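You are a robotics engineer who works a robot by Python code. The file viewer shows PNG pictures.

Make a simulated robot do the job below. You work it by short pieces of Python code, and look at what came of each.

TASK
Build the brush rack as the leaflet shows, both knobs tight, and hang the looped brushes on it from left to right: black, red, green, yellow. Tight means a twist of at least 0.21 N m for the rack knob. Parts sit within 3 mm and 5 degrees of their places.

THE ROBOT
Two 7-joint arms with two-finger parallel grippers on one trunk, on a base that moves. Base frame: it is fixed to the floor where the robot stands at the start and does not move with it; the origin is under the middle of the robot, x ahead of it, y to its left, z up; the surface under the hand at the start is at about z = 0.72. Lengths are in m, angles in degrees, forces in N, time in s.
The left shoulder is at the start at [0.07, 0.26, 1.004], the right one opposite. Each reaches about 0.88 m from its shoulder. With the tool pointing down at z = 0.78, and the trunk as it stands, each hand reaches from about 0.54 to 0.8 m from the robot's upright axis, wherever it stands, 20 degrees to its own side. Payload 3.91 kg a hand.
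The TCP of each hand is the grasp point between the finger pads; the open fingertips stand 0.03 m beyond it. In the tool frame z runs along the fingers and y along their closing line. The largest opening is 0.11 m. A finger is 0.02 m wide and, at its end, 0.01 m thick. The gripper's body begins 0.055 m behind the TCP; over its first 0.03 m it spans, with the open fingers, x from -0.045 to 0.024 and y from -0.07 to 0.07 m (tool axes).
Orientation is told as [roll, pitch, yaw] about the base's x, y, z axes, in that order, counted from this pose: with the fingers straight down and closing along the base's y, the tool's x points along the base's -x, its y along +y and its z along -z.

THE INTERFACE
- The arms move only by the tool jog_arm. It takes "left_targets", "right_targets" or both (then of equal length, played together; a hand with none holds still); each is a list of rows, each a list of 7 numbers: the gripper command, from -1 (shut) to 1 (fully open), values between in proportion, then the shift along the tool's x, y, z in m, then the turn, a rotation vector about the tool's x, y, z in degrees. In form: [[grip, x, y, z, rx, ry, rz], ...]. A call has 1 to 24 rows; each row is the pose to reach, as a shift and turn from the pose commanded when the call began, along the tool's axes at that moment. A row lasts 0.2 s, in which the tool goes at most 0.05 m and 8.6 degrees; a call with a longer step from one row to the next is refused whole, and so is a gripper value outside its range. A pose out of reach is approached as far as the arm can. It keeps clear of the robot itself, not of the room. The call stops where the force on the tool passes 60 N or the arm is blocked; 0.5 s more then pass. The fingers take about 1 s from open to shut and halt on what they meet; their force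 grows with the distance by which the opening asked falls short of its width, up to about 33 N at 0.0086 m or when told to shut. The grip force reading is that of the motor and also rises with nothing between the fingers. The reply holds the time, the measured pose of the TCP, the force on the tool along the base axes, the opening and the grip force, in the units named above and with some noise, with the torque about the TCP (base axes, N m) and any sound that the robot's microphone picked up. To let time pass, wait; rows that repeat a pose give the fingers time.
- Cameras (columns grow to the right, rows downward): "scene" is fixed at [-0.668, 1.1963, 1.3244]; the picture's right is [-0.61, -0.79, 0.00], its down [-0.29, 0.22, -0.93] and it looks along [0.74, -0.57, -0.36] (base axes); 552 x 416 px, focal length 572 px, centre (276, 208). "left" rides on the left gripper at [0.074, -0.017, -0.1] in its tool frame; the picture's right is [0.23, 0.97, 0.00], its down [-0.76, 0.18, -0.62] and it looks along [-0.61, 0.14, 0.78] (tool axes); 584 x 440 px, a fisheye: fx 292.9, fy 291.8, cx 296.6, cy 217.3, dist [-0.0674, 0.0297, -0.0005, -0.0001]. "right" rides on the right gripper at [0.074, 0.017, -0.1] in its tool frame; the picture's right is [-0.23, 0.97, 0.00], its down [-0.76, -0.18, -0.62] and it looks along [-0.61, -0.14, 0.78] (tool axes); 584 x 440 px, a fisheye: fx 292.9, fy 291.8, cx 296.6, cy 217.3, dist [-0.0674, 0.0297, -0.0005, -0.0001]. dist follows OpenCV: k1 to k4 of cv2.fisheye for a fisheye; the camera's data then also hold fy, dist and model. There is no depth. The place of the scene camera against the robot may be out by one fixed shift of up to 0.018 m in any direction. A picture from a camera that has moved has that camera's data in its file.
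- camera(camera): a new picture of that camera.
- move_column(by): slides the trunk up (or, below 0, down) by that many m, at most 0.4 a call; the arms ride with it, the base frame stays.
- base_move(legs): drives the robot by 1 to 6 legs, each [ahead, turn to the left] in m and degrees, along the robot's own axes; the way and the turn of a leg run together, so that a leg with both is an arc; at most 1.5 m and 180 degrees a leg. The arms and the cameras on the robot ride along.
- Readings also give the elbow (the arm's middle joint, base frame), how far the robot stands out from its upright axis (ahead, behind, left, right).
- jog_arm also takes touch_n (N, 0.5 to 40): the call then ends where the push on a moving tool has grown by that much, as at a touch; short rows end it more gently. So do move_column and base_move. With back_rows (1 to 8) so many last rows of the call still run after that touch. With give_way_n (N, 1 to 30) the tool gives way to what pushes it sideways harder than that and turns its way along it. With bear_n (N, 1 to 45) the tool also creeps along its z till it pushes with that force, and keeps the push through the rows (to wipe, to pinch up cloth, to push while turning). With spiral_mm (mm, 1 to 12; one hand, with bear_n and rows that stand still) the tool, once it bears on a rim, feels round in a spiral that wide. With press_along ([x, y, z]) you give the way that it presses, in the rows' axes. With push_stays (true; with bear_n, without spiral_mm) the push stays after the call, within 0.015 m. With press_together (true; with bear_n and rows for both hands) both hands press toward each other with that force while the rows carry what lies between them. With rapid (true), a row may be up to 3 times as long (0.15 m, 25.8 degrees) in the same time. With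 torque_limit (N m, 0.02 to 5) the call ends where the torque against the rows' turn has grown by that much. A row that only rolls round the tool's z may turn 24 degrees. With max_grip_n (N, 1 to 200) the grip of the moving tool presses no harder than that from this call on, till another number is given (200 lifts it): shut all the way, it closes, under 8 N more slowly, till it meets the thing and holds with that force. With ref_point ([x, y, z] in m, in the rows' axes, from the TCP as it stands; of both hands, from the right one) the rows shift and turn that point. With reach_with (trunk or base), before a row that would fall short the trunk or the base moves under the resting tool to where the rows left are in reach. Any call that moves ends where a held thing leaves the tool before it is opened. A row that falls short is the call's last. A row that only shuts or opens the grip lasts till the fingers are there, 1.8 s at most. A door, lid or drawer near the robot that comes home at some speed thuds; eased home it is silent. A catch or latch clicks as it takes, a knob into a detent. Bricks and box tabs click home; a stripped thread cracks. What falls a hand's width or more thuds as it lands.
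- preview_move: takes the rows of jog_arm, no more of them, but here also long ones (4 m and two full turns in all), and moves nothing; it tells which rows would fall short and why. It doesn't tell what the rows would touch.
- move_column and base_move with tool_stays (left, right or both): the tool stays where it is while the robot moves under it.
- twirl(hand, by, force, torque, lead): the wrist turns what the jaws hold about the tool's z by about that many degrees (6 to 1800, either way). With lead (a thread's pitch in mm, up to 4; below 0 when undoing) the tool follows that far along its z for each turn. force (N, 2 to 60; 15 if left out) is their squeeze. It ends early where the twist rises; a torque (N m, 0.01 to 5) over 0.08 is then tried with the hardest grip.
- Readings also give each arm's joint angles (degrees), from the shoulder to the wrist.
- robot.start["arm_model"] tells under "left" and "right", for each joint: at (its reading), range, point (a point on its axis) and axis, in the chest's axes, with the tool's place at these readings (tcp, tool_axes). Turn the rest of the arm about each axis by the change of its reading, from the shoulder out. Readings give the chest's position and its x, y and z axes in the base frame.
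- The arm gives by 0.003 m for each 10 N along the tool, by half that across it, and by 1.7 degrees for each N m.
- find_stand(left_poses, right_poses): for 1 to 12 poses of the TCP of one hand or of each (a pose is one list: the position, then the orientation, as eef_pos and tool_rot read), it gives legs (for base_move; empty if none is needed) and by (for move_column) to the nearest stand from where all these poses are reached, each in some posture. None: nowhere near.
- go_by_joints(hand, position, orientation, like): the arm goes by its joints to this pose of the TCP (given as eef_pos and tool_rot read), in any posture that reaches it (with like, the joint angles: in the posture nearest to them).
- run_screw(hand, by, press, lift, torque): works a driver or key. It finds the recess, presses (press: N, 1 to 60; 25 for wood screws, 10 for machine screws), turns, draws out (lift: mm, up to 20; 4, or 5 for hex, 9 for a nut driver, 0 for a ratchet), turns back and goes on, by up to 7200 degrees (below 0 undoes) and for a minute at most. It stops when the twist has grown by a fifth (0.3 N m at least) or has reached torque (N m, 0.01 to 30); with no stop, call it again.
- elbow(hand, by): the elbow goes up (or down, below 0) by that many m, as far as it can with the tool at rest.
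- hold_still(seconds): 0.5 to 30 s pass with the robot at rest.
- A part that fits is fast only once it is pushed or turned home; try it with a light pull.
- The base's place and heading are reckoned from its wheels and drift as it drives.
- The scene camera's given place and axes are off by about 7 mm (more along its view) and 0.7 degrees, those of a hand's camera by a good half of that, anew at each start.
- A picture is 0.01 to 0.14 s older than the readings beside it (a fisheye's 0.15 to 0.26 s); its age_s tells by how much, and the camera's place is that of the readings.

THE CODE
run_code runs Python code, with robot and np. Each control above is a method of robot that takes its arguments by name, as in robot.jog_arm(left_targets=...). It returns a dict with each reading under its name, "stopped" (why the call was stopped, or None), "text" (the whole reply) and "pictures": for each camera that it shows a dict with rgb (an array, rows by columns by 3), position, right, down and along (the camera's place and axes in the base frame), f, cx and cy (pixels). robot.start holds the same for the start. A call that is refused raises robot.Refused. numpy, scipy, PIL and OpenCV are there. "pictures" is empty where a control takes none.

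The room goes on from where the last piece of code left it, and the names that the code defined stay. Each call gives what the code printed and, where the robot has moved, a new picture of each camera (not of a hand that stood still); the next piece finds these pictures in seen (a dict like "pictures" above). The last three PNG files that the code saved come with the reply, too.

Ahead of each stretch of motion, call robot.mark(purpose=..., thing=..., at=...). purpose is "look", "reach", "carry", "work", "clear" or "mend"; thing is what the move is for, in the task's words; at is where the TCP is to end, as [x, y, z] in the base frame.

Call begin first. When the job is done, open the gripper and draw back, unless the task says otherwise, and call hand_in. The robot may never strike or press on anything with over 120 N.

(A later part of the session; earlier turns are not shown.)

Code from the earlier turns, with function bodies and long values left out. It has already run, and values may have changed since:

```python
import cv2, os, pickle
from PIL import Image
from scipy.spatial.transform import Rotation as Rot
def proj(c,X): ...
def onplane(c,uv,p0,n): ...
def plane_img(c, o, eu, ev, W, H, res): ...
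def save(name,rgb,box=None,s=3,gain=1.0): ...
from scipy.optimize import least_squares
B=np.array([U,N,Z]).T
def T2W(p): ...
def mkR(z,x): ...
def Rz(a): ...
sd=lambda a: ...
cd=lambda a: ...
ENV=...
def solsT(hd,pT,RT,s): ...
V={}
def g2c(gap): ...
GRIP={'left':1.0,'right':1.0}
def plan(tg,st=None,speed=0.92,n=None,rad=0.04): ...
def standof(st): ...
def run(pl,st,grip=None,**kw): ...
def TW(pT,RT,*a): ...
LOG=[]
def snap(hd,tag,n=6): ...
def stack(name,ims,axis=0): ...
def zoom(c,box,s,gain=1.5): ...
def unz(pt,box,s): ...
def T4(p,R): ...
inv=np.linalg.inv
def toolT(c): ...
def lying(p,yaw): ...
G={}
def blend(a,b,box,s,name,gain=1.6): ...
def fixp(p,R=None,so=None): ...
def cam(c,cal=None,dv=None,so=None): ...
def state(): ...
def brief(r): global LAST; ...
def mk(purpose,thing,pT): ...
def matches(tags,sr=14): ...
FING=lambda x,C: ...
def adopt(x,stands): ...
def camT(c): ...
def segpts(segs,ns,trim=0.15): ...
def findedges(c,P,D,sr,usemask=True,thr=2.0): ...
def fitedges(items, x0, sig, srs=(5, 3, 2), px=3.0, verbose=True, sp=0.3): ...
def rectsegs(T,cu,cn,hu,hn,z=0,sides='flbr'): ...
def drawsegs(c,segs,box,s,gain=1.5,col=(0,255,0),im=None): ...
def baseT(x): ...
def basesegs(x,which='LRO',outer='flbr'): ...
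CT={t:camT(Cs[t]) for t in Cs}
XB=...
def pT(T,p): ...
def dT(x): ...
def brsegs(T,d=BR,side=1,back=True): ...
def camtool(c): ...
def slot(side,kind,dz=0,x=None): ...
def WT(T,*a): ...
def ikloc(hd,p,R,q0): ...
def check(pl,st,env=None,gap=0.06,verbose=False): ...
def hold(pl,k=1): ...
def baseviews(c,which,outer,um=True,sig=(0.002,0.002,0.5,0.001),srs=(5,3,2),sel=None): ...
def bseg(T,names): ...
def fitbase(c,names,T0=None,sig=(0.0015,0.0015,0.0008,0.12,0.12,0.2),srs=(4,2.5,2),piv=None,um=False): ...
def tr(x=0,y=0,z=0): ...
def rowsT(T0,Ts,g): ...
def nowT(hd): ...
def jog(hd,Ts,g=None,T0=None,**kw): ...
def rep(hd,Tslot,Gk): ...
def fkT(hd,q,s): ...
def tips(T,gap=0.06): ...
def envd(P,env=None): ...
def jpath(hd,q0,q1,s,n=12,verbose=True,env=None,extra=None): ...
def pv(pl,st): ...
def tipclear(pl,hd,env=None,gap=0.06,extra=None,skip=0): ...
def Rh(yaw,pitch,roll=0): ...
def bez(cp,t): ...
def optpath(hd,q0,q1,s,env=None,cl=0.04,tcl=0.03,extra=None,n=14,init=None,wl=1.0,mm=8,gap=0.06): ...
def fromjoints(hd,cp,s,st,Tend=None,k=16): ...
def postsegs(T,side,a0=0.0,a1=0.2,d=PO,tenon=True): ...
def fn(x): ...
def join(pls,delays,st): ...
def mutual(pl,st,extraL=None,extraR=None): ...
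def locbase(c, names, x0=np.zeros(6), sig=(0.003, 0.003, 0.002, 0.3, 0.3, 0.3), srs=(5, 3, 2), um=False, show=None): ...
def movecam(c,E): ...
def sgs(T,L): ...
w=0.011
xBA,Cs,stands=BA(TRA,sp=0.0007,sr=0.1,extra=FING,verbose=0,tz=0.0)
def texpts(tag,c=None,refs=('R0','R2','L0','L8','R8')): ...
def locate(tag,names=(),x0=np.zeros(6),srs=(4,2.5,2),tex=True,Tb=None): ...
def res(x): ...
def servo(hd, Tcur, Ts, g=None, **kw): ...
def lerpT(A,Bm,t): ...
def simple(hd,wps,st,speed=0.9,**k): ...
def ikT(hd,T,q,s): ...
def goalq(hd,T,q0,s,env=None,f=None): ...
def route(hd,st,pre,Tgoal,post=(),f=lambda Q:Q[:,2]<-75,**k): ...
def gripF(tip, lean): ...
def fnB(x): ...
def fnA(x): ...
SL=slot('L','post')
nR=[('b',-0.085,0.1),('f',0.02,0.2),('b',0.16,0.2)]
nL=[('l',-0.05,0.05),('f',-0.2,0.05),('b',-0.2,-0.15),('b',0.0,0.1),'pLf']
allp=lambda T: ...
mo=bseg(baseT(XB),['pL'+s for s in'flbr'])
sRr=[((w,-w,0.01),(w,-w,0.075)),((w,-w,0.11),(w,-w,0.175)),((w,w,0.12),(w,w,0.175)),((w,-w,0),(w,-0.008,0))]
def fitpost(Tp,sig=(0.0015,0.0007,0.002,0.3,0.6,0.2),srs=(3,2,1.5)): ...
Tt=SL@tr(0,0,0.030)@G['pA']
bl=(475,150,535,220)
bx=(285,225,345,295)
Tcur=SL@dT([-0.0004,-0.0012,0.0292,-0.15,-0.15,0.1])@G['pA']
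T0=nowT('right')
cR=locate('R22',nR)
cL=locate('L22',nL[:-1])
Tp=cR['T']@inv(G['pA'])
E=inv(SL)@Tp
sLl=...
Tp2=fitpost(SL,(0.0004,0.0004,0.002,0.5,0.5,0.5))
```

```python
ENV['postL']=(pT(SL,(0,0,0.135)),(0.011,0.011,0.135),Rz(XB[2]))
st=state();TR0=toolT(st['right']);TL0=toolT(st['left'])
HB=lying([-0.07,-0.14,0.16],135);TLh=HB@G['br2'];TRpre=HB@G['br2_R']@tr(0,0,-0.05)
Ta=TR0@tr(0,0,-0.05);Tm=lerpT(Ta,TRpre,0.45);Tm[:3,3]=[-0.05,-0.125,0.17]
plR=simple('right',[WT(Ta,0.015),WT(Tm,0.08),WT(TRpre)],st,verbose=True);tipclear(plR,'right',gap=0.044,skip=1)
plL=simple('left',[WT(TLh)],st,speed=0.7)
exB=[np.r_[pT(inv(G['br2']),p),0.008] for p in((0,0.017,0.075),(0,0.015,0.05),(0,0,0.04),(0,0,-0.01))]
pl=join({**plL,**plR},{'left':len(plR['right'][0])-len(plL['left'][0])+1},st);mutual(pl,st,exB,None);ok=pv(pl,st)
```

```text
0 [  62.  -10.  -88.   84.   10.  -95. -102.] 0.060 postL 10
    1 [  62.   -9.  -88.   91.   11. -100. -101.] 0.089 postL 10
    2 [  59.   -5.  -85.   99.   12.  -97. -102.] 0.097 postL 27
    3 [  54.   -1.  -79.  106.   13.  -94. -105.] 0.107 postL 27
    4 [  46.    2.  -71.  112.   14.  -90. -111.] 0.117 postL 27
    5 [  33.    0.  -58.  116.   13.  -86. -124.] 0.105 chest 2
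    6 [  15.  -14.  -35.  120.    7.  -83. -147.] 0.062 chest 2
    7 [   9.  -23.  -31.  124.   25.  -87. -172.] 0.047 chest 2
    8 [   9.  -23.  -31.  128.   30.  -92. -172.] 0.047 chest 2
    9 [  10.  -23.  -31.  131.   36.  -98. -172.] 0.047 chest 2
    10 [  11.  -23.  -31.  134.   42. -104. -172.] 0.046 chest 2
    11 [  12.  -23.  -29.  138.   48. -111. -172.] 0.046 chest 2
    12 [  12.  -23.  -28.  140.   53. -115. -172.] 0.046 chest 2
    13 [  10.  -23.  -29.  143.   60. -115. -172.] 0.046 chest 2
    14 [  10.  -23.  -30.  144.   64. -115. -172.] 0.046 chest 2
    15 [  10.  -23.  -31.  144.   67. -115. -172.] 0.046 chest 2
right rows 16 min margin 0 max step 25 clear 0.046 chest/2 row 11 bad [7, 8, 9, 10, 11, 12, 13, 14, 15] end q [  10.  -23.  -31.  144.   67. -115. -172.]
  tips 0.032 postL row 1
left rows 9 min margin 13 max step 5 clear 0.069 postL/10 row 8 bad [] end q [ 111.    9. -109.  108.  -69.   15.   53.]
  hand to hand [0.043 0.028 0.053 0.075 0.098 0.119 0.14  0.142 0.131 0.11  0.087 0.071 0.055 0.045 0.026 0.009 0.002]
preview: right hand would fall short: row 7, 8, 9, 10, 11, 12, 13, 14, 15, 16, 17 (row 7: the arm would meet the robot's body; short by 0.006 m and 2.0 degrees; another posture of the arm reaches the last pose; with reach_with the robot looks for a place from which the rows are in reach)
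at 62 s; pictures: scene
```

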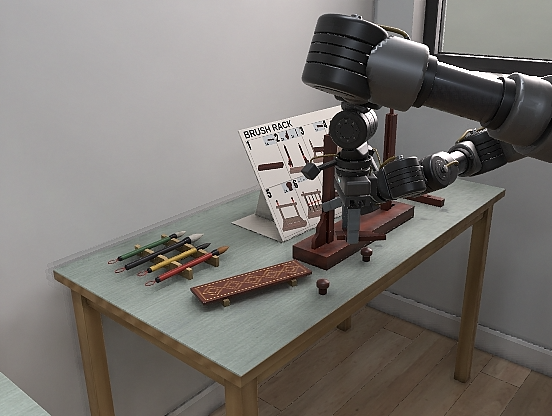

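```python
Ta=TR0@tr(0,0,-0.04)
print(np.round(TRpre,3))
for ym,pm,rm in((35,22,5),(40,20,15)):
    plR=simple('right',[WT(Ta,0.015),TW([-0.075,-0.09,0.165],Rh(ym,pm,rm),0.12),WT(TRpre)],st);tipclear(plR,'right',gap=0.044,skip=1)
    pl=join({**plL,**plR},{'left':len(plR['right'][0])-len(plL['left'][0])+1},st);mutual(pl,st,exB,None);ok=pv(pl,st)
check(plR,st,verbose=True)
```

```text
[[ 0.208  0.    -0.978  0.027]
 [ 0.978  0.     0.208 -0.188]
 [ 0.    -1.     0.     0.16 ]
 [ 0.     0.     0.     1.   ]]
right rows 18 min margin 13 max step 15 clear 0.060 postL/10 row 0 bad [] end q [ 26.  37. -49. 120. -25.   5. -43.]
  tips 0.026 postL row 1
  hand to hand [0.043 0.036 0.061 0.082 0.105 0.129 0.142 0.146 0.151 0.158 0.153 0.138 0.118 0.1   0.083 0.071 0.05  0.034 0.026]
preview: every row is in reach
right rows 18 min margin 13 max step 11 clear 0.060 postL/10 row 0 bad [] end q [ 31.  40. -57. 120. -18.   5. -42.]
  tips 0.025 postL row 1
  hand to hand [0.043 0.035 0.058 0.078 0.099 0.121 0.138 0.142 0.148 0.154 0.149 0.135 0.116 0.098 0.082 0.07  0.05  0.034 0.026]
preview: every row is in reach
    0 [  62.  -10.  -88.   84.   10.  -94. -102.] 0.060 postL 10
    1 [  62.   -8.  -89.   92.   10.  -97. -101.] 0.083 postL 27
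    2 [  62.   -2.  -90.   99.   10.  -91. -101.] 0.091 postL 27
    3 [  61.    3.  -90.  105.   10.  -84. -102.] 0.100 postL 27
    4 [  59.    8.  -88.  110.    9.  -76. -103.] 0.110 postL 27
    5 [  54.   13.  -81.  114.    3.  -68. -103.] 0.123 postL 27
    6 [ 48.  17. -72. 116.  -9. -60. -97.] 0.126 base 23
    7 [ 47.  20. -68. 118. -16. -52. -89.] 0.116 postR 10
    8 [ 46.  23. -66. 120. -20. -46. -81.] 0.103 postR 10
    9 [ 45.  26. -65. 121. -23. -40. -74.] 0.093 postR 10
    10 [ 44.  28. -64. 121. -23. -34. -68.] 0.086 postR 10
    11 [ 42.  31. -62. 122. -23. -27. -63.] 0.082 postR 10
    12 [ 41.  33. -61. 122. -23. -21. -58.] 0.081 postR 10
    13 [ 39.  35. -60. 121. -22. -14. -54.] 0.083 postR 10
    14 [ 36.  37. -59. 121. -20.  -8. -50.] 0.086 postR 10
    15 [ 34.  38. -58. 120. -19.  -1. -46.] 0.091 postR 10
    16 [ 32.  39. -58. 120. -18.   3. -43.] 0.095 postR 10
    17 [ 31.  40. -57. 120. -18.   5. -42.] 0.097 postR 10
right rows 18 min margin 13 max step 11 clear 0.060 postL/10 row 0 bad [] end q [ 31.  40. -57. 120. -18.   5. -42.]
at 62 s; pictures: scene
```

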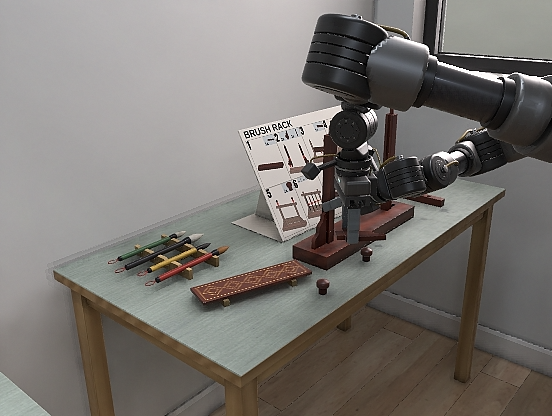

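```python
assert ok
mk('clear','left post',Ta[:3,3])
r=robot.jog_arm(right_targets=[[g2c(0.04),0,0,0,0,0,0]]);brief(r);GRIP['right']=g2c(0.04)
mk('reach','second bracket in the left hand (hand-over)',(HB@G['br2_R'])[:3,3])
p2=hold(pl);n=len(p2['right'][0]);g=np.full(n,g2c(0.04));g[6:]=g2c(0.032)
r=run(p2,st,grip={'right':g})
snap('left','L23');snap('right','R23')
cL=camT('L23');cR=camT('R23');TBl=cL['T']@inv(G['br2'])
def broutline(T,f):
    o=[(0.022,0),(0.022,0.0785),(0.0113,0.0757),(0.011,0.064),(0.008,0.059),(-0.002,0.051),(-0.0045,0.035),(-0.007,0.032),(-0.019,0.025),(-0.022,0.018),(-0.022,0),(-0.0117,0),(-0.0117,-0.016),(0.0117,-0.016),(0.0117,0),(0.022,0)]
    return sgs(T,[((f,*a),(f,*b)) for a,b in zip(o[:-1],o[1:])])
stack('a.png',[drawsegs(cL,broutline(TBl,0.005),(220,110,380,280),5,2),drawsegs(cR,broutline(TBl,0.005)+broutline(TBl,-0.005),(220,60,380,230),5,2)],1)
```

```text
t=62.2 stopped=None
  L T[-0.293  -0.1573  0.1744] gap 0.0431 gf 32.8 F[-0.   0.3 -0.1] M[ 0.01 -0.   -0.02] q[ 114.   42. -119.  120.  -71.   10.   30.]
  R T[-0.1388 -0.0209  0.1381] gap 0.0403 gf 0.0 F[ 0.6  0.1 -0.1] M[-0.03  0.01  0.02] q[  61.  -10.  -88.   81.   10.  -91. -102.] 
  chest z 1.120 []
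t=66.5 stopped=None
  L T[-0.0612 -0.1472  0.1848] gap 0.0431 gf 33.0 F[-0.3  0.4 -0.7] M[0.02 0.02 0.01] q[ 110.    9. -109.  107.  -69.   15.   53.]
  R T[ 0.026  -0.1891  0.1577] gap 0.0322 gf 0.0 F[-0.3  0.2  0.8] M[ 0.02 -0.05 -0.01] q[ 33.  41. -62. 120. -14.   5. -42.] 
  chest z 1.123 []
at 67 s; pictures: scene, right, left, a.png
```

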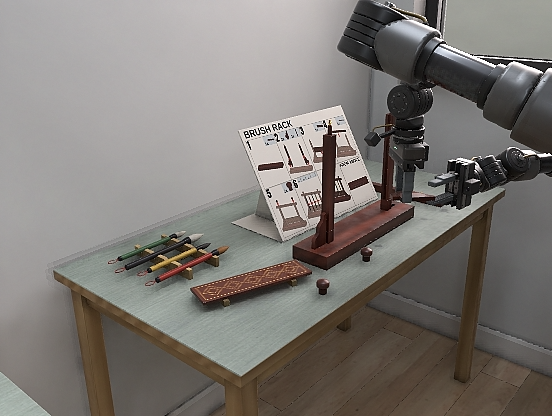

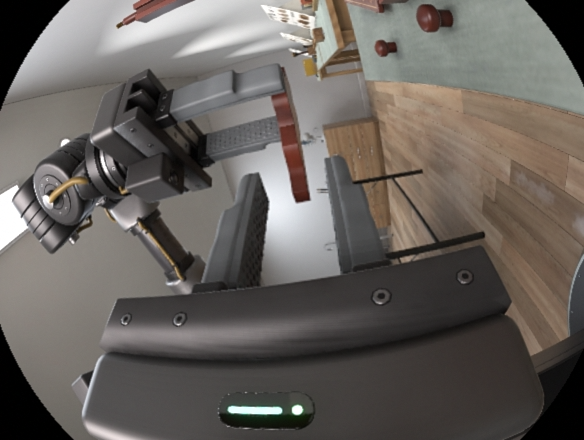

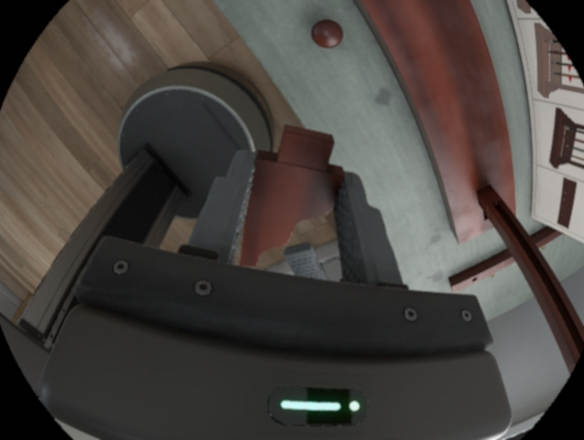

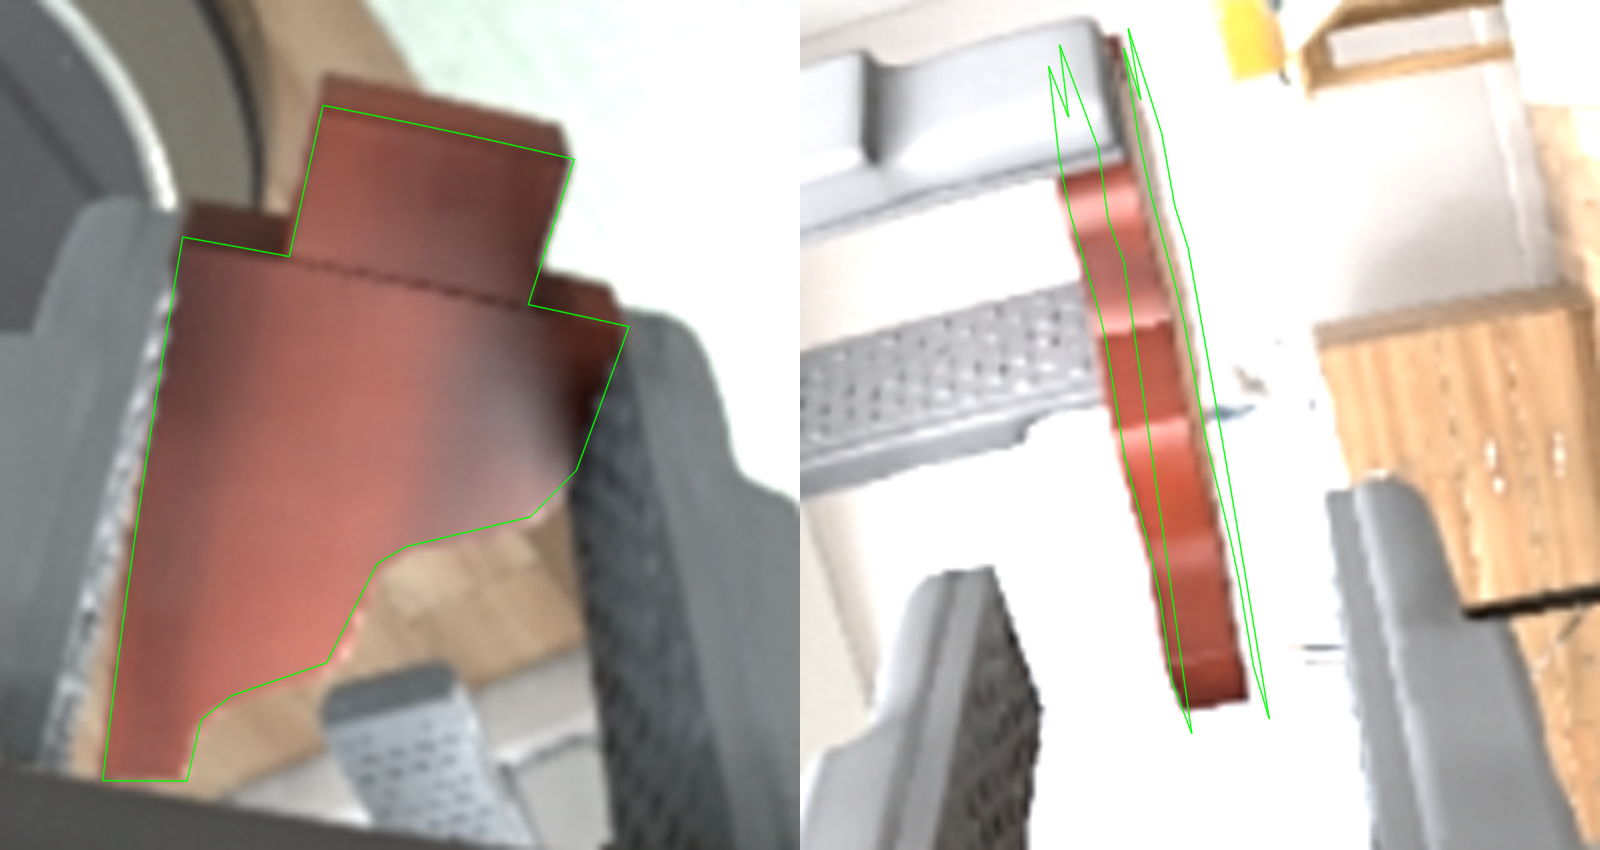

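```python
bxR=(220,60);bxL=(220,110);gR=V['R23']['gap']/2
def res(x):
    E=T4(cR['T'][:3,3],np.eye(3));E=E@dT(x)@inv(E);c2=movecam(cR,E);r=[]
    for p,uv in(((0.005,0.022,0.0785),(383,710)),((-0.005,0.022,0.0785),(448,700)),((0.005,-0.0055,0.0335),(298,333)),((-0.005,-0.0055,0.0335),(369,323))):r+=list((proj(c2,pT(TBl,p))-unz(uv,bxR,5))/0.7)
    P2=[proj(cL,pT(c2['T'],(sx*0.009,gR,0.0265))) for sx in(-1,1)]
    r+=list((np.mean(P2,0)-unz((395,688),bxL,5))/1.0)
    return np.r_[r,x/[0.003,0.003,0.003,0.2,0.2,0.3]]
so=least_squares(res,np.zeros(6),x_scale=[1e-3]*3+[1]*3);print(so.x,so.fun.round(1))
E=T4(cR['T'][:3,3],np.eye(3));TRtrue=E@dT(so.x)@inv(E)@cR['T']
TRg=TBl@G['br2_R'];print(inv(TRg)@TRtrue)
st=state();st['right']['p']=T2W(TRtrue[:3,3]);st['right']['R']=B@TRtrue[:3,:3]
pl,st=plan({'right':[WT(TRg@tr(0,0,-0.03),0.01),WT(TRg)]},st,n=5)
if pv(pl,st):
    r=run(hold(pl),st,grip={'right':[GRIP['right']]*5+[-1]})
    snap('left','L24');snap('right','R24')
    save('a.png',V['L24']['rgb'],(220,110,380,280),6,2)
```

```text
[ 0.0026 -0.0001 -0.002   0.0166  0.1962  0.0966] [-1.5  4.4  1.8  3.1 -2.1 -2.  -0.3 -4.2  1.6  5.1  0.9 -0.  -0.7  0.1  1.   0.3]
[[ 1.      0.0019  0.0031 -0.0019]
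 [-0.0019  1.      0.0016  0.0026]
 [-0.0031 -0.0016  1.     -0.0488]
 [ 0.      0.      0.      1.    ]]
preview: every row is in reach
t=68.6 stopped=None
  L T[-0.0619 -0.1465  0.1851] gap 0.0431 gf 32.9 F[-0.7 -0.3  2.3] M[ 0.01 -0.01  0.  ] q[ 110.    9. -109.  107.  -69.   15.   52.]
  R T[-0.0198 -0.1738  0.1614] gap 0.0092 gf 32.7 F[ 0.4  0.  -0.1] M[-0.04 -0.07 -0.05] q[ 36.  33. -63. 116. -15.   2. -42.] 
  chest z 1.123 []
at 69 s; pictures: scene, right, a.png
```

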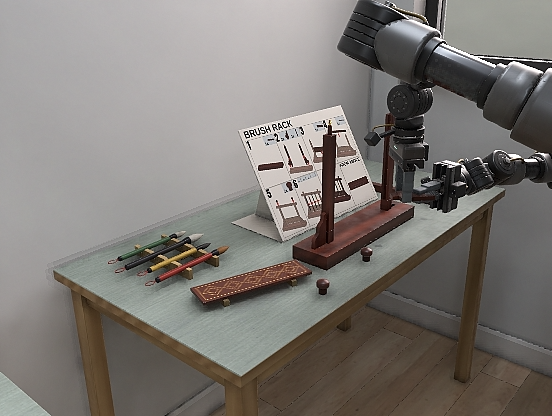

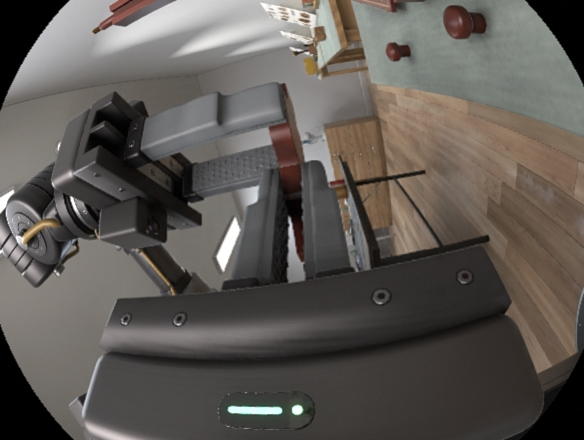

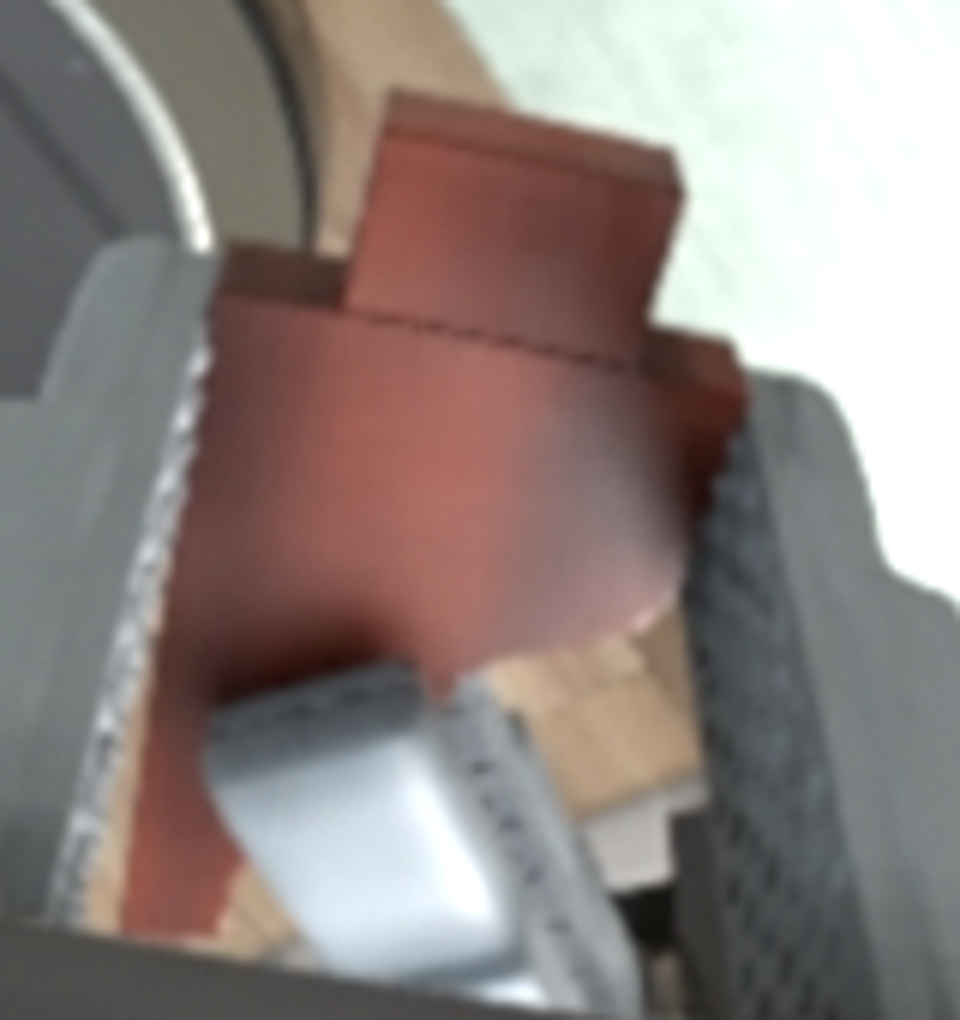

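```python
cL=camT('L24');TBl=cL['T']@inv(G['br2'])
pc=[pT(inv(TBl),onplane(cL,unz(uv,bxL,6),pT(TBl,(0.005,0,0)),TBl[:3,0])) for uv in((215,706),(402,660))];print(pc,np.linalg.norm(pc[0]-pc[1]),np.degrees(np.arctan2(pc[0][2]-pc[1][2],pc[0][1]-pc[1][1])))
Rrel=inv(TBl)@camT('R24')['T'];print(Rrel)
lean=np.degrees(np.arctan2(Rrel[1,2],-Rrel[2,2]));mid=np.mean(pc,0);zv=np.array([0,sd(lean),-cd(lean)]);G['br2_R']=gripF(np.array([0,mid[1],mid[2]])+0.0035*zv,lean);print(lean,G['br2_R'])
# panel
def pansegs(T,hl,hw,t,top='flbr',bot=''):
    return rectsegs(T,0,0,hl,hw,0,top)+rectsegs(T,0,0,hl,hw,-t,bot)
cP={t:locate(t,n_) for t,n_ in(('L9',[('b',-0.11,0.2),('r',-0.05,0.05),'bLf']),('L12',[('b',-0.1,0.15),('f',-0.19,-0.13)]+['pL'+s for s in'flbr']))}
cP['R20']=locate('R20',nR);cP['L20']=locate('L20',nL)
def fP(top,bot=''):return lambda x:pansegs(T4([x[0],x[1],x[3]],Rz(x[2])),x[4],x[5],x[6],top,bot)
XP=fitedges([(CT['L8'],fP('flb'),True),(cP['L12'],fP('lb','r'),True),(cP['L9'],fP('lb','r'),True),(cP['R20'],fP('lb'),True),(cP['L20'],fP('frb'),True),(camT('L18'),fP('lb','f'),True)],[-0.372,0.032,-19.3,0.018,0.128,0.035,0.006],[0.004,0.004,1,0.004,0.004,0.002,0.002],srs=(4,3,2,1.5))
stack('a.png',[drawsegs(cP['L12'],fP('flbr','fr')(XP),(0,90,200,240),4,1.8),drawsegs(camT('L18'),fP('flbr','f')(XP),(35,80,235,230),4,1.8)],1)
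s=standof(state());print(s)
for sx in(-1,1):
  for zz in(0.098,0.16):
    Q=solsT('left',[0,-0.028,zz],mkR((0,1,0),(sx,0,0)),s);o=np.argsort(Q[:,2]);print(sx,zz);print(Q[o[::max(1,len(o)//9)]].round(0))
```

```text
[array([0.005 , 0.0162, 0.0436]), array([0.005 , 0.0003, 0.0342])] 0.01847496891682771 30.558611298196702
[[-0.0018 -1.     -0.0037  0.001 ]
 [-0.838  -0.0005  0.5457 -0.0078]
 [-0.5457  0.004  -0.838   0.0615]
 [ 0.      0.      0.      1.    ]]
33.07005991580128 [[ 0.     -1.      0.      0.    ]
 [-0.838   0.      0.5457 -0.0062]
 [-0.5457 -0.     -0.838   0.0611]
 [ 0.      0.      0.      1.    ]]
L9 {'leaf': 250, 'table': 159} tex only [-0.95 -0.57 -0.6  -0.08  0.07  0.1 ] all [-1.13 -0.09 -0.02 -0.21  0.07  0.06] res tex 0.12 edge 0.07
L12 {'leaf': 304, 'table': 157} tex only [ 0.46  2.01 -1.82  0.15  0.23  0.21] all [ 1.65  1.93 -1.37  0.1   0.33  0.32] res tex 0.13 edge 0.15
R20 {'leaf': 235, 'table': 70} tex only [-1.92 -0.14 -2.11 -0.1   0.14  0.09] all [-1.63 -0.05 -2.23 -0.09  0.15  0.13] res tex 0.12 edge 0.10
L20 {'leaf': 27, 'table': 11} tex only [ 1.05 -0.79  0.23 -0.01 -0.05  0.02] all [ 1.71 -0.81  1.56 -0.11  0.1   0.05] res tex 0.09 edge 0.08
x [ -0.3731   0.03   -20.1512   0.0205   0.1275   0.0348   0.0035] 
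+- [0.0001 0.0001 0.0726 0.0003 0.0002 0.0001 0.0005] [(39, 0.06), (46, 0.11), (36, 0.21), (33, 0.08), (26, 0.08), (25, 0.09)]
(np.float64(7.61015034681337e-05), np.float64(-0.6154633443124744), np.float64(-0.6148558444213332), np.float64(1.1232000000000002))
-1 0.098
[[  84.   -8. -147.   94.   16. -104.   40.]
 [  82.   -4. -137.   94.   -7. -104.   54.]
 [  78.   -2. -127.   93.  -31. -105.   68.]
 [  74.   -2. -119.   91.  -51. -107.   80.]
 [  69.   -2. -110.   87.  -71. -110.   91.]
 [  35.    1.  -87.   84.   83.  -35.  -82.]
 [  26.   -1.  -71.   87.   71.  -25.  -88.]
 [  17.   -6.  -56.   90.   58.  -16.  -96.]
 [   9.  -13.  -42.   92.   45.  -10. -104.]
 [   2.  -22.  -26.   93.   28.   -5. -114.]]
-1 0.16
[[  92.   -6. -145.  102.   26. -106.   30.]
 [  89.   -2. -136.  103.    6. -105.   40.]
 [  86.    1. -127.  103.  -13. -105.   50.]
 [  81.    3. -117.  102.  -33. -106.   60.]
 [  77.    3. -109.  100.  -49. -108.   68.]
 [  71.    3. -101.   98.  -66. -111.   76.]
 [  65.    3.  -92.   95.  -81. -115.   83.]
 [  28.   -2.  -68.   97.   74.  -30. -100.]
 [  20.   -7.  -56.   99.   62.  -24. -106.]
 [  12.  -14.  -44.  100.   49.  -18. -112.]
 [   6.  -21.  -33.  101.   37.  -15. -118.]]
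1 0.098
[[  84.   -8. -147.   94.   16. -104. -140.]
 [  82.   -4. -137.   94.   -7. -104. -126.]
 [  78.   -2. -127.   93.  -31. -105. -112.]
 [  74.   -2. -119.   91.  -51. -107. -100.]
 [  69.   -2. -110.   87.  -71. -110.  -89.]
 [  35.    1.  -87.   84.   83.  -35.   98.]
 [  26.   -1.  -71.   87.   71.  -25.   92.]
 [  17.   -6.  -56.   90.   58.  -16.   84.]
 [   9.  -13.  -42.   92.   45.  -10.   76.]
 [   2.  -22.  -26.   93.   28.   -5.   66.]]
1 0.16
[[  92.   -6. -145.  102.   26. -106. -150.]
 [  89.   -2. -136.  103.    6. -105. -140.]
 [  86.    1. -127.  103.  -13. -105. -130.]
 [  81.    3. -117.  102.  -33. -106. -120.]
 [  77.    3. -109.  100.  -49. -108. -112.]
 [  71.    3. -101.   98.  -66. -111. -104.]
 [  65.    3.  -92.   95.  -81. -115.  -97.]
 [  28.   -2.  -68.   97.   74.  -30.   80.]
 [  20.   -7.  -56.   99.   62.  -24.   74.]
 [  12.  -14.  -44.  100.   49.  -18.   68.]
 [   6.  -21.  -33.  101.   37.  -15.   62.]]
at 69 s; pictures: a.png
```

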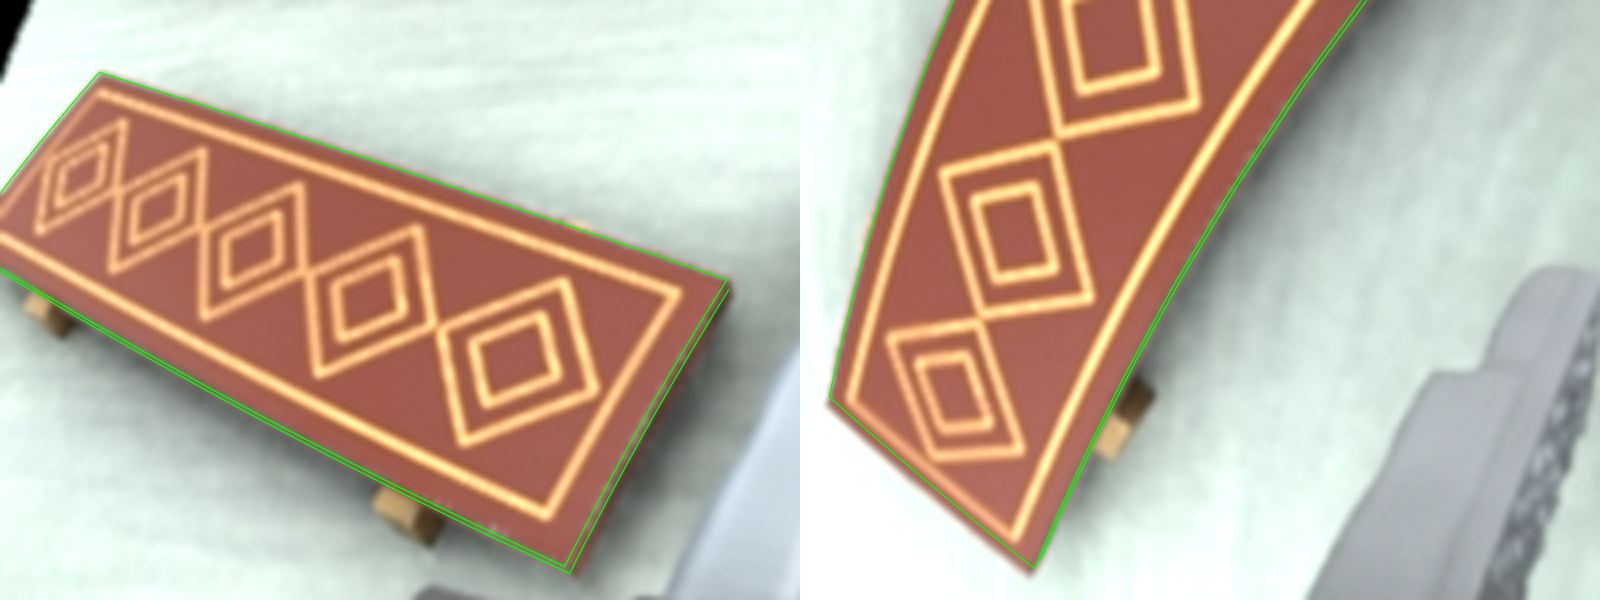

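```python
TPN=T4([XP[0],XP[1],0.0165],Rz(XP[2]))     # panel frame: x along, y across, z face normal, origin in its middle
G['pan']=T4([0,0,0.020],mkR((0,0,-1),(-1,0,0)))
st=state();TR0=toolT(st['right']);TL0=toolT(st['left'])
TLpre=TPN@G['pan']@tr(0,0,-0.055)
plL=simple('left',[WT(tr(0,0,0.04)@TL0,0.02),TW([-0.25,-0.13,0.2],lerpT(TL0,TLpre,0.6)[:3,:3],0.12),WT(TLpre@tr(0,0,-0.04),0.04),WT(TLpre)],st);tipclear(plL,'left',gap=0.095)
SLb=slot('R','br');TRp=SLb@tr(0,-0.004,0.028)@G['br2_R']
exB=[np.r_[pT(inv(G['br2_R']),p),0.005] for p in((0,0.022,0.078),(0,0.022,0),(0,-0.022,0),(0,0.012,-0.016),(0,-0.012,-0.016))]
Tm=lerpT(TR0,TRp,0.6);Tm[:3,3]=[0.18,-0.12,0.18]
plR=simple('right',[WT(TR0@tr(0,0,-0.03),0.02),WT(Tm,0.1),WT(tr(0.018,-0.01,0.025)@TRp,0.03),WT(TRp)],st,verbose=True)
for k in('postR','base'):tipclear(plR,'right',env={k:ENV[k]},gap=0.01,extra=[e[:3] for e in exB])
pl=join({**plL,**plR},{'right':2},st);mutual(pl,st,None,exB);ok=pv(pl,st)
```

```text
left rows 12 min margin 12 max step 13 clear 0.068 postL/10 row 0 bad [] end q [  98.   28. -127.   60.  -64.   23.   15.]
  tips 0.044 panel row 11
    0 [ 35.  36. -62. 117. -15.   3. -41.] 0.088 postR 10
    1 [ 35.  40. -61. 119. -16.   2. -36.] 0.090 postR 10
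    2 [ 37.  43. -60. 122. -19.  -2. -27.] 0.094 postR 10
    3 [ 39.  46. -59. 123. -22.  -4. -17.] 0.103 postR 10
    4 [ 42.  49. -59. 124. -26.  -6.  -7.] 0.115 postR 10
    5 [ 46.  51. -59. 124. -31.  -6.   2.] 0.110 postR 13
    6 [ 50.  53. -59. 124. -36.  -5.  11.] 0.104 postR 13
    7 [ 54.  54. -59. 122. -42.  -3.  20.] 0.099 postR 27
    8 [ 58.  54. -59. 119. -48.  -1.  27.] 0.090 postR 27
    9 [ 62.  52. -61. 115. -54.   1.  33.] 0.080 postR 27
    10 [ 66.  49. -62. 109. -60.   3.  37.] 0.065 postR 11
    11 [ 70.  45. -64. 101. -65.   6.  40.] 0.049 postR 11
    12 [ 73.  41. -67.  92. -71.   8.  42.] 0.044 postR 11
    13 [ 77.  36. -70.  81. -75.  11.  42.] 0.046 postR 15
    14 [ 78.  32. -73.  73. -76.  13.  40.] 0.036 postR 15
    15 [ 78.  30. -75.  70. -74.  13.  39.] 0.028 postR 19
right rows 16 min margin 8 max step 11 clear 0.028 postR/19 row 15 bad [] end q [ 78.  30. -75.  70. -74.  13.  39.]
  tips 0.005 postR row 15
  tips 0.012 base row 15
  hand to hand [0.004 0.022 0.034 0.099 0.165 0.218 0.272 0.325 0.38  0.432 0.456 0.465 0.472 0.475 0.476 0.479 0.469 0.461]
preview: every row is in reach
at 69 s; pictures: scene
```

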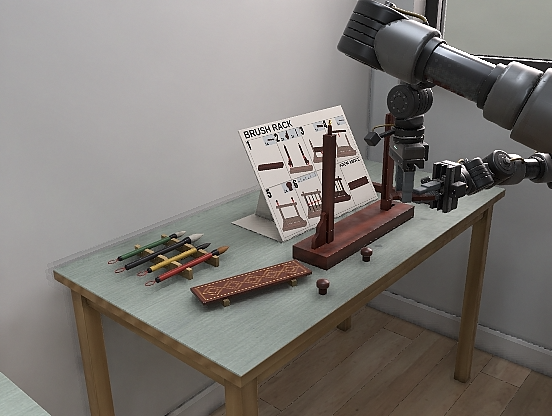

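```python
TRp=SLb@tr(0,-0.006,0.029)@G['br2_R']
plR=simple('right',[WT(TR0@tr(0,0,-0.03),0.02),WT(Tm,0.1),WT(tr(0.018,-0.01,0.025)@TRp,0.03),WT(TRp)],st)
pl=join({**plL,**plR},{'right':2},st)
if pv(pl,st):
    mk('clear','second bracket (left hand lets go)',TLpre[:3,3])
    r=robot.jog_arm(left_targets=[[g2c(0.058),0,0,0,0,0,0]]);brief(r);GRIP['left']=g2c(0.058)
    mk('carry','right bracket into the base',(SLb@G['br2_R'])[:3,3])
    p2=hold(pl);n=len(p2['right'][0]);g=np.full(n,g2c(0.058));g[4:]=g2c(0.092)
    r=run(p2,st,grip={'left':g})
    snap('left','L25');snap('right','R25')
```

```text
right rows 16 min margin 8 max step 11 clear 0.030 postR/19 row 15 bad [] end q [ 78.  30. -75.  71. -74.  13.  39.]
preview: every row is in reach
t=69.4 stopped=None
  L T[-0.0618 -0.1462  0.1849] gap 0.0580 gf 0.0 F[-0.4  0.5 -0.8] M[-0.01 -0.02 -0.02] q[ 110.    9. -109.  107.  -69.   15.   52.]
  R T[-0.0204 -0.1749  0.1613] gap 0.0092 gf 33.1 F[ 1.6  0.2 -0.3] M[ 0.01 -0.03  0.01] q[ 36.  33. -63. 116. -15.   2. -42.] 
  chest z 1.123 []
t=73.6 stopped=None
  L T[-0.375   0.0313  0.0926] gap 0.0919 gf 0.1 F[-0.1  0.2 -0.3] M[ 0.02 -0.02  0.03] q[  98.   28. -126.   59.  -65.   22.   13.]
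  R T[0.1767 0.     0.1242] gap 0.0092 gf 33.1 F[0.4 0.7 0.2] M[ 0.01  0.01 -0.01] q[ 81.  32. -81.  73. -70.  16.  42.] 
  chest z 1.124 []
at 74 s; pictures: scene, right, left
```

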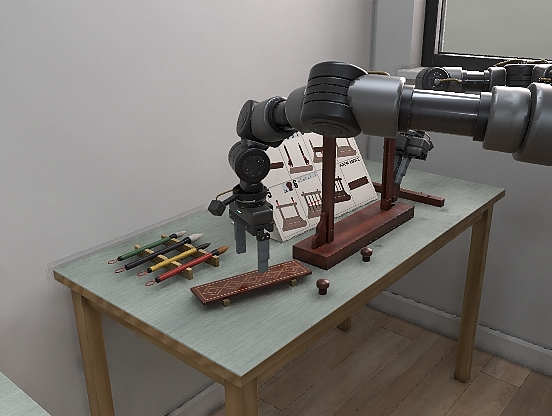

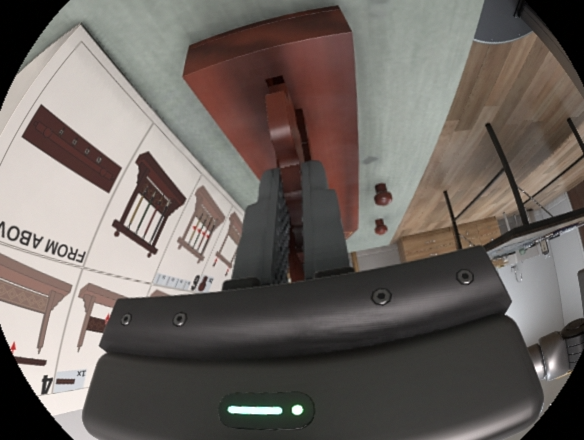

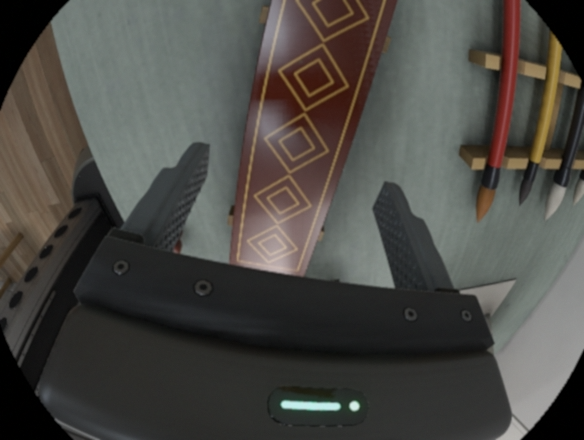

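```python
nR=[('r',-0.05,0.05),('b',0.03,0.2),('f',-0.1,0.2),'bRr']
cR=locate('R25',nR)
Tp=cR['T']@inv(G['br2_R']);E=inv(SLb)@Tp;print(E[:3,3]*1e3,Rot.from_matrix(E[:3,:3]).as_rotvec(degrees=True))
bx=(245,60,325,190);mo=bseg(baseT(XB),['bR'+s for s in'flbr'])
stack('a.png',[drawsegs(cR,broutline(Tp,0.005)+broutline(Tp,-0.005)+mo,bx,9,2.0),zoom(cR,bx,9,2.6)],1)
```

```text
R25 {'leaf': 135} tex only [-3.76  1.83  2.65 -0.06 -0.2  -0.25] all [-3.08  3.2   2.43 -0.12 -0.12  0.03] res tex 0.21 edge 0.13
[-2.6982 -8.2471 28.3312] [ 0.0263 -0.0469 -0.0169]
at 74 s; pictures: a.png
```

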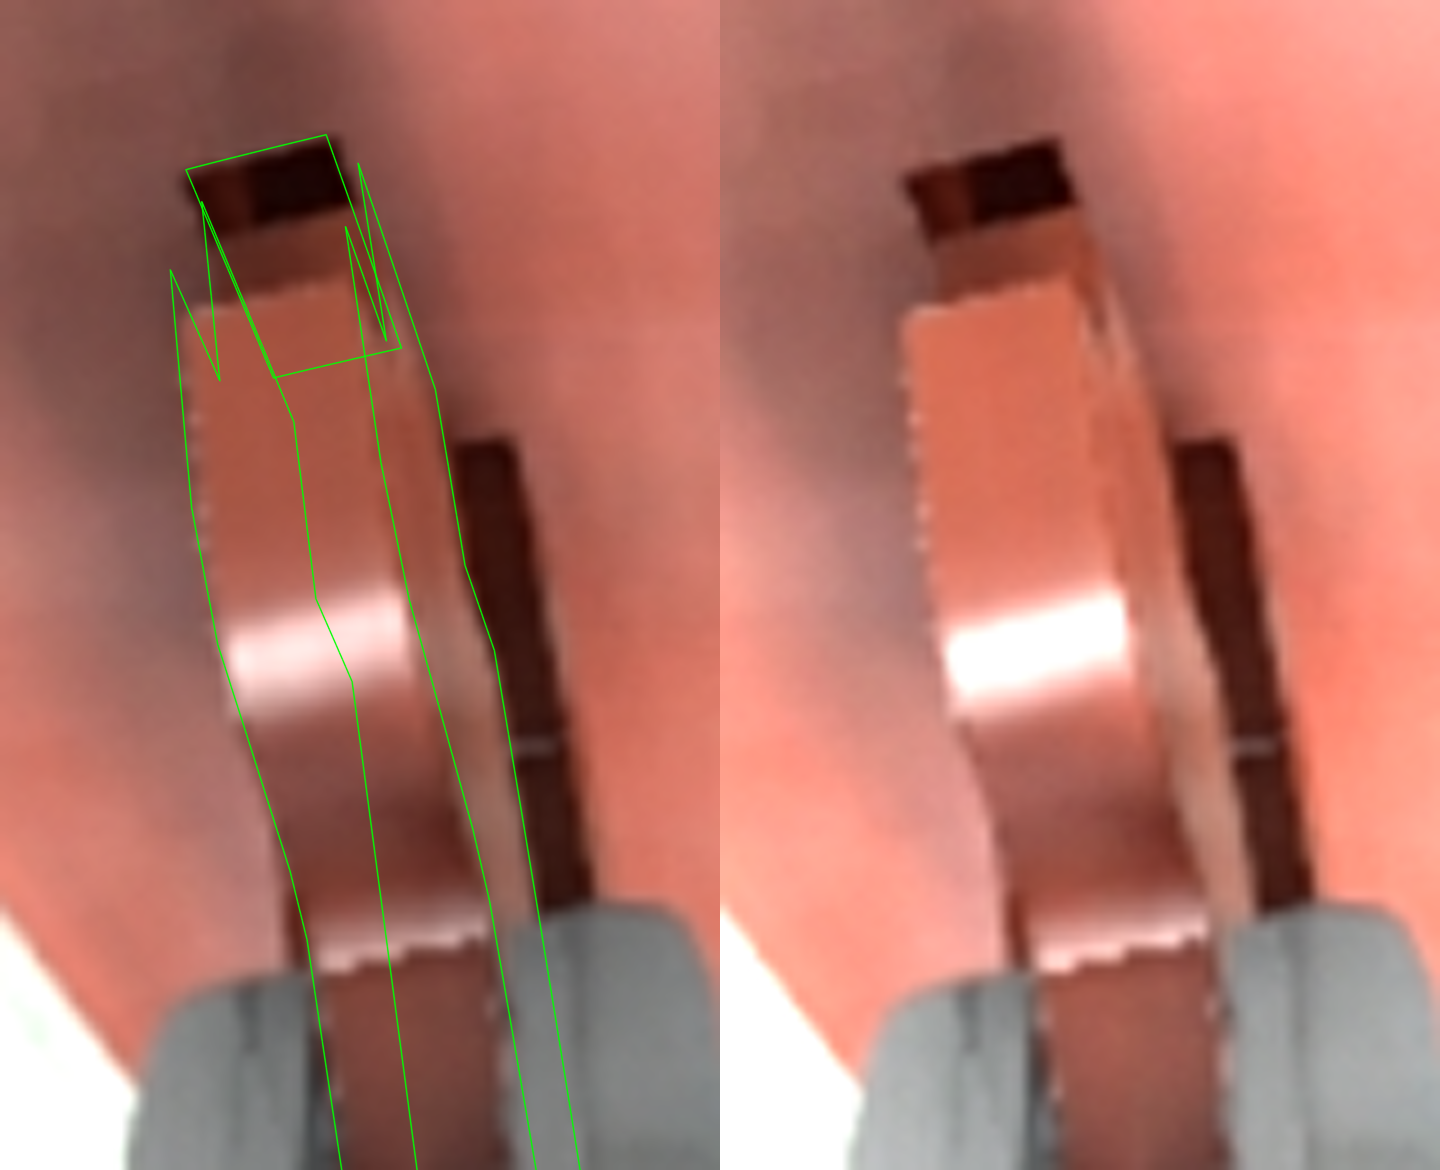

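```python
bx=(255,70,325,290);c24=camtool('R24');c25=camtool('R25');Ti=inv(G['br2_R'])
stack('a.png',[drawsegs(c24,broutline(Ti,-0.005),bx,6,2.2),zoom(c24,bx,6,2.6),zoom(c25,bx,6,2.6),drawsegs(c25,broutline(Ti,-0.005),bx,6,2.2)],1)
c=camT(Cs['L5']);T=lying([-0.1842,0.3848,0.005],4.35)
im=np.clip(plane_img(c,pT(T,(0.005,0.03,0.09)),-T[:3,2],-T[:3,1],1100,600,0.0001)*1.8,0,255).astype(np.uint8).copy()
for k in range(0,1100,100):cv2.line(im,(k,0),(k,600),(0,200,200),1);cv2.putText(im,'%d'%(90-k//10),(k+2,12),0,0.4,(255,255,0),1)
for k in range(0,600,100):cv2.line(im,(0,k),(1100,k),(0,200,200),1);cv2.putText(im,'%d'%(30-k//10),(2,k+24),0,0.4,(255,255,0),1)
Image.fromarray(im).save('b.png')
```

```text
at 74 s; pictures: a.png, b.png
```

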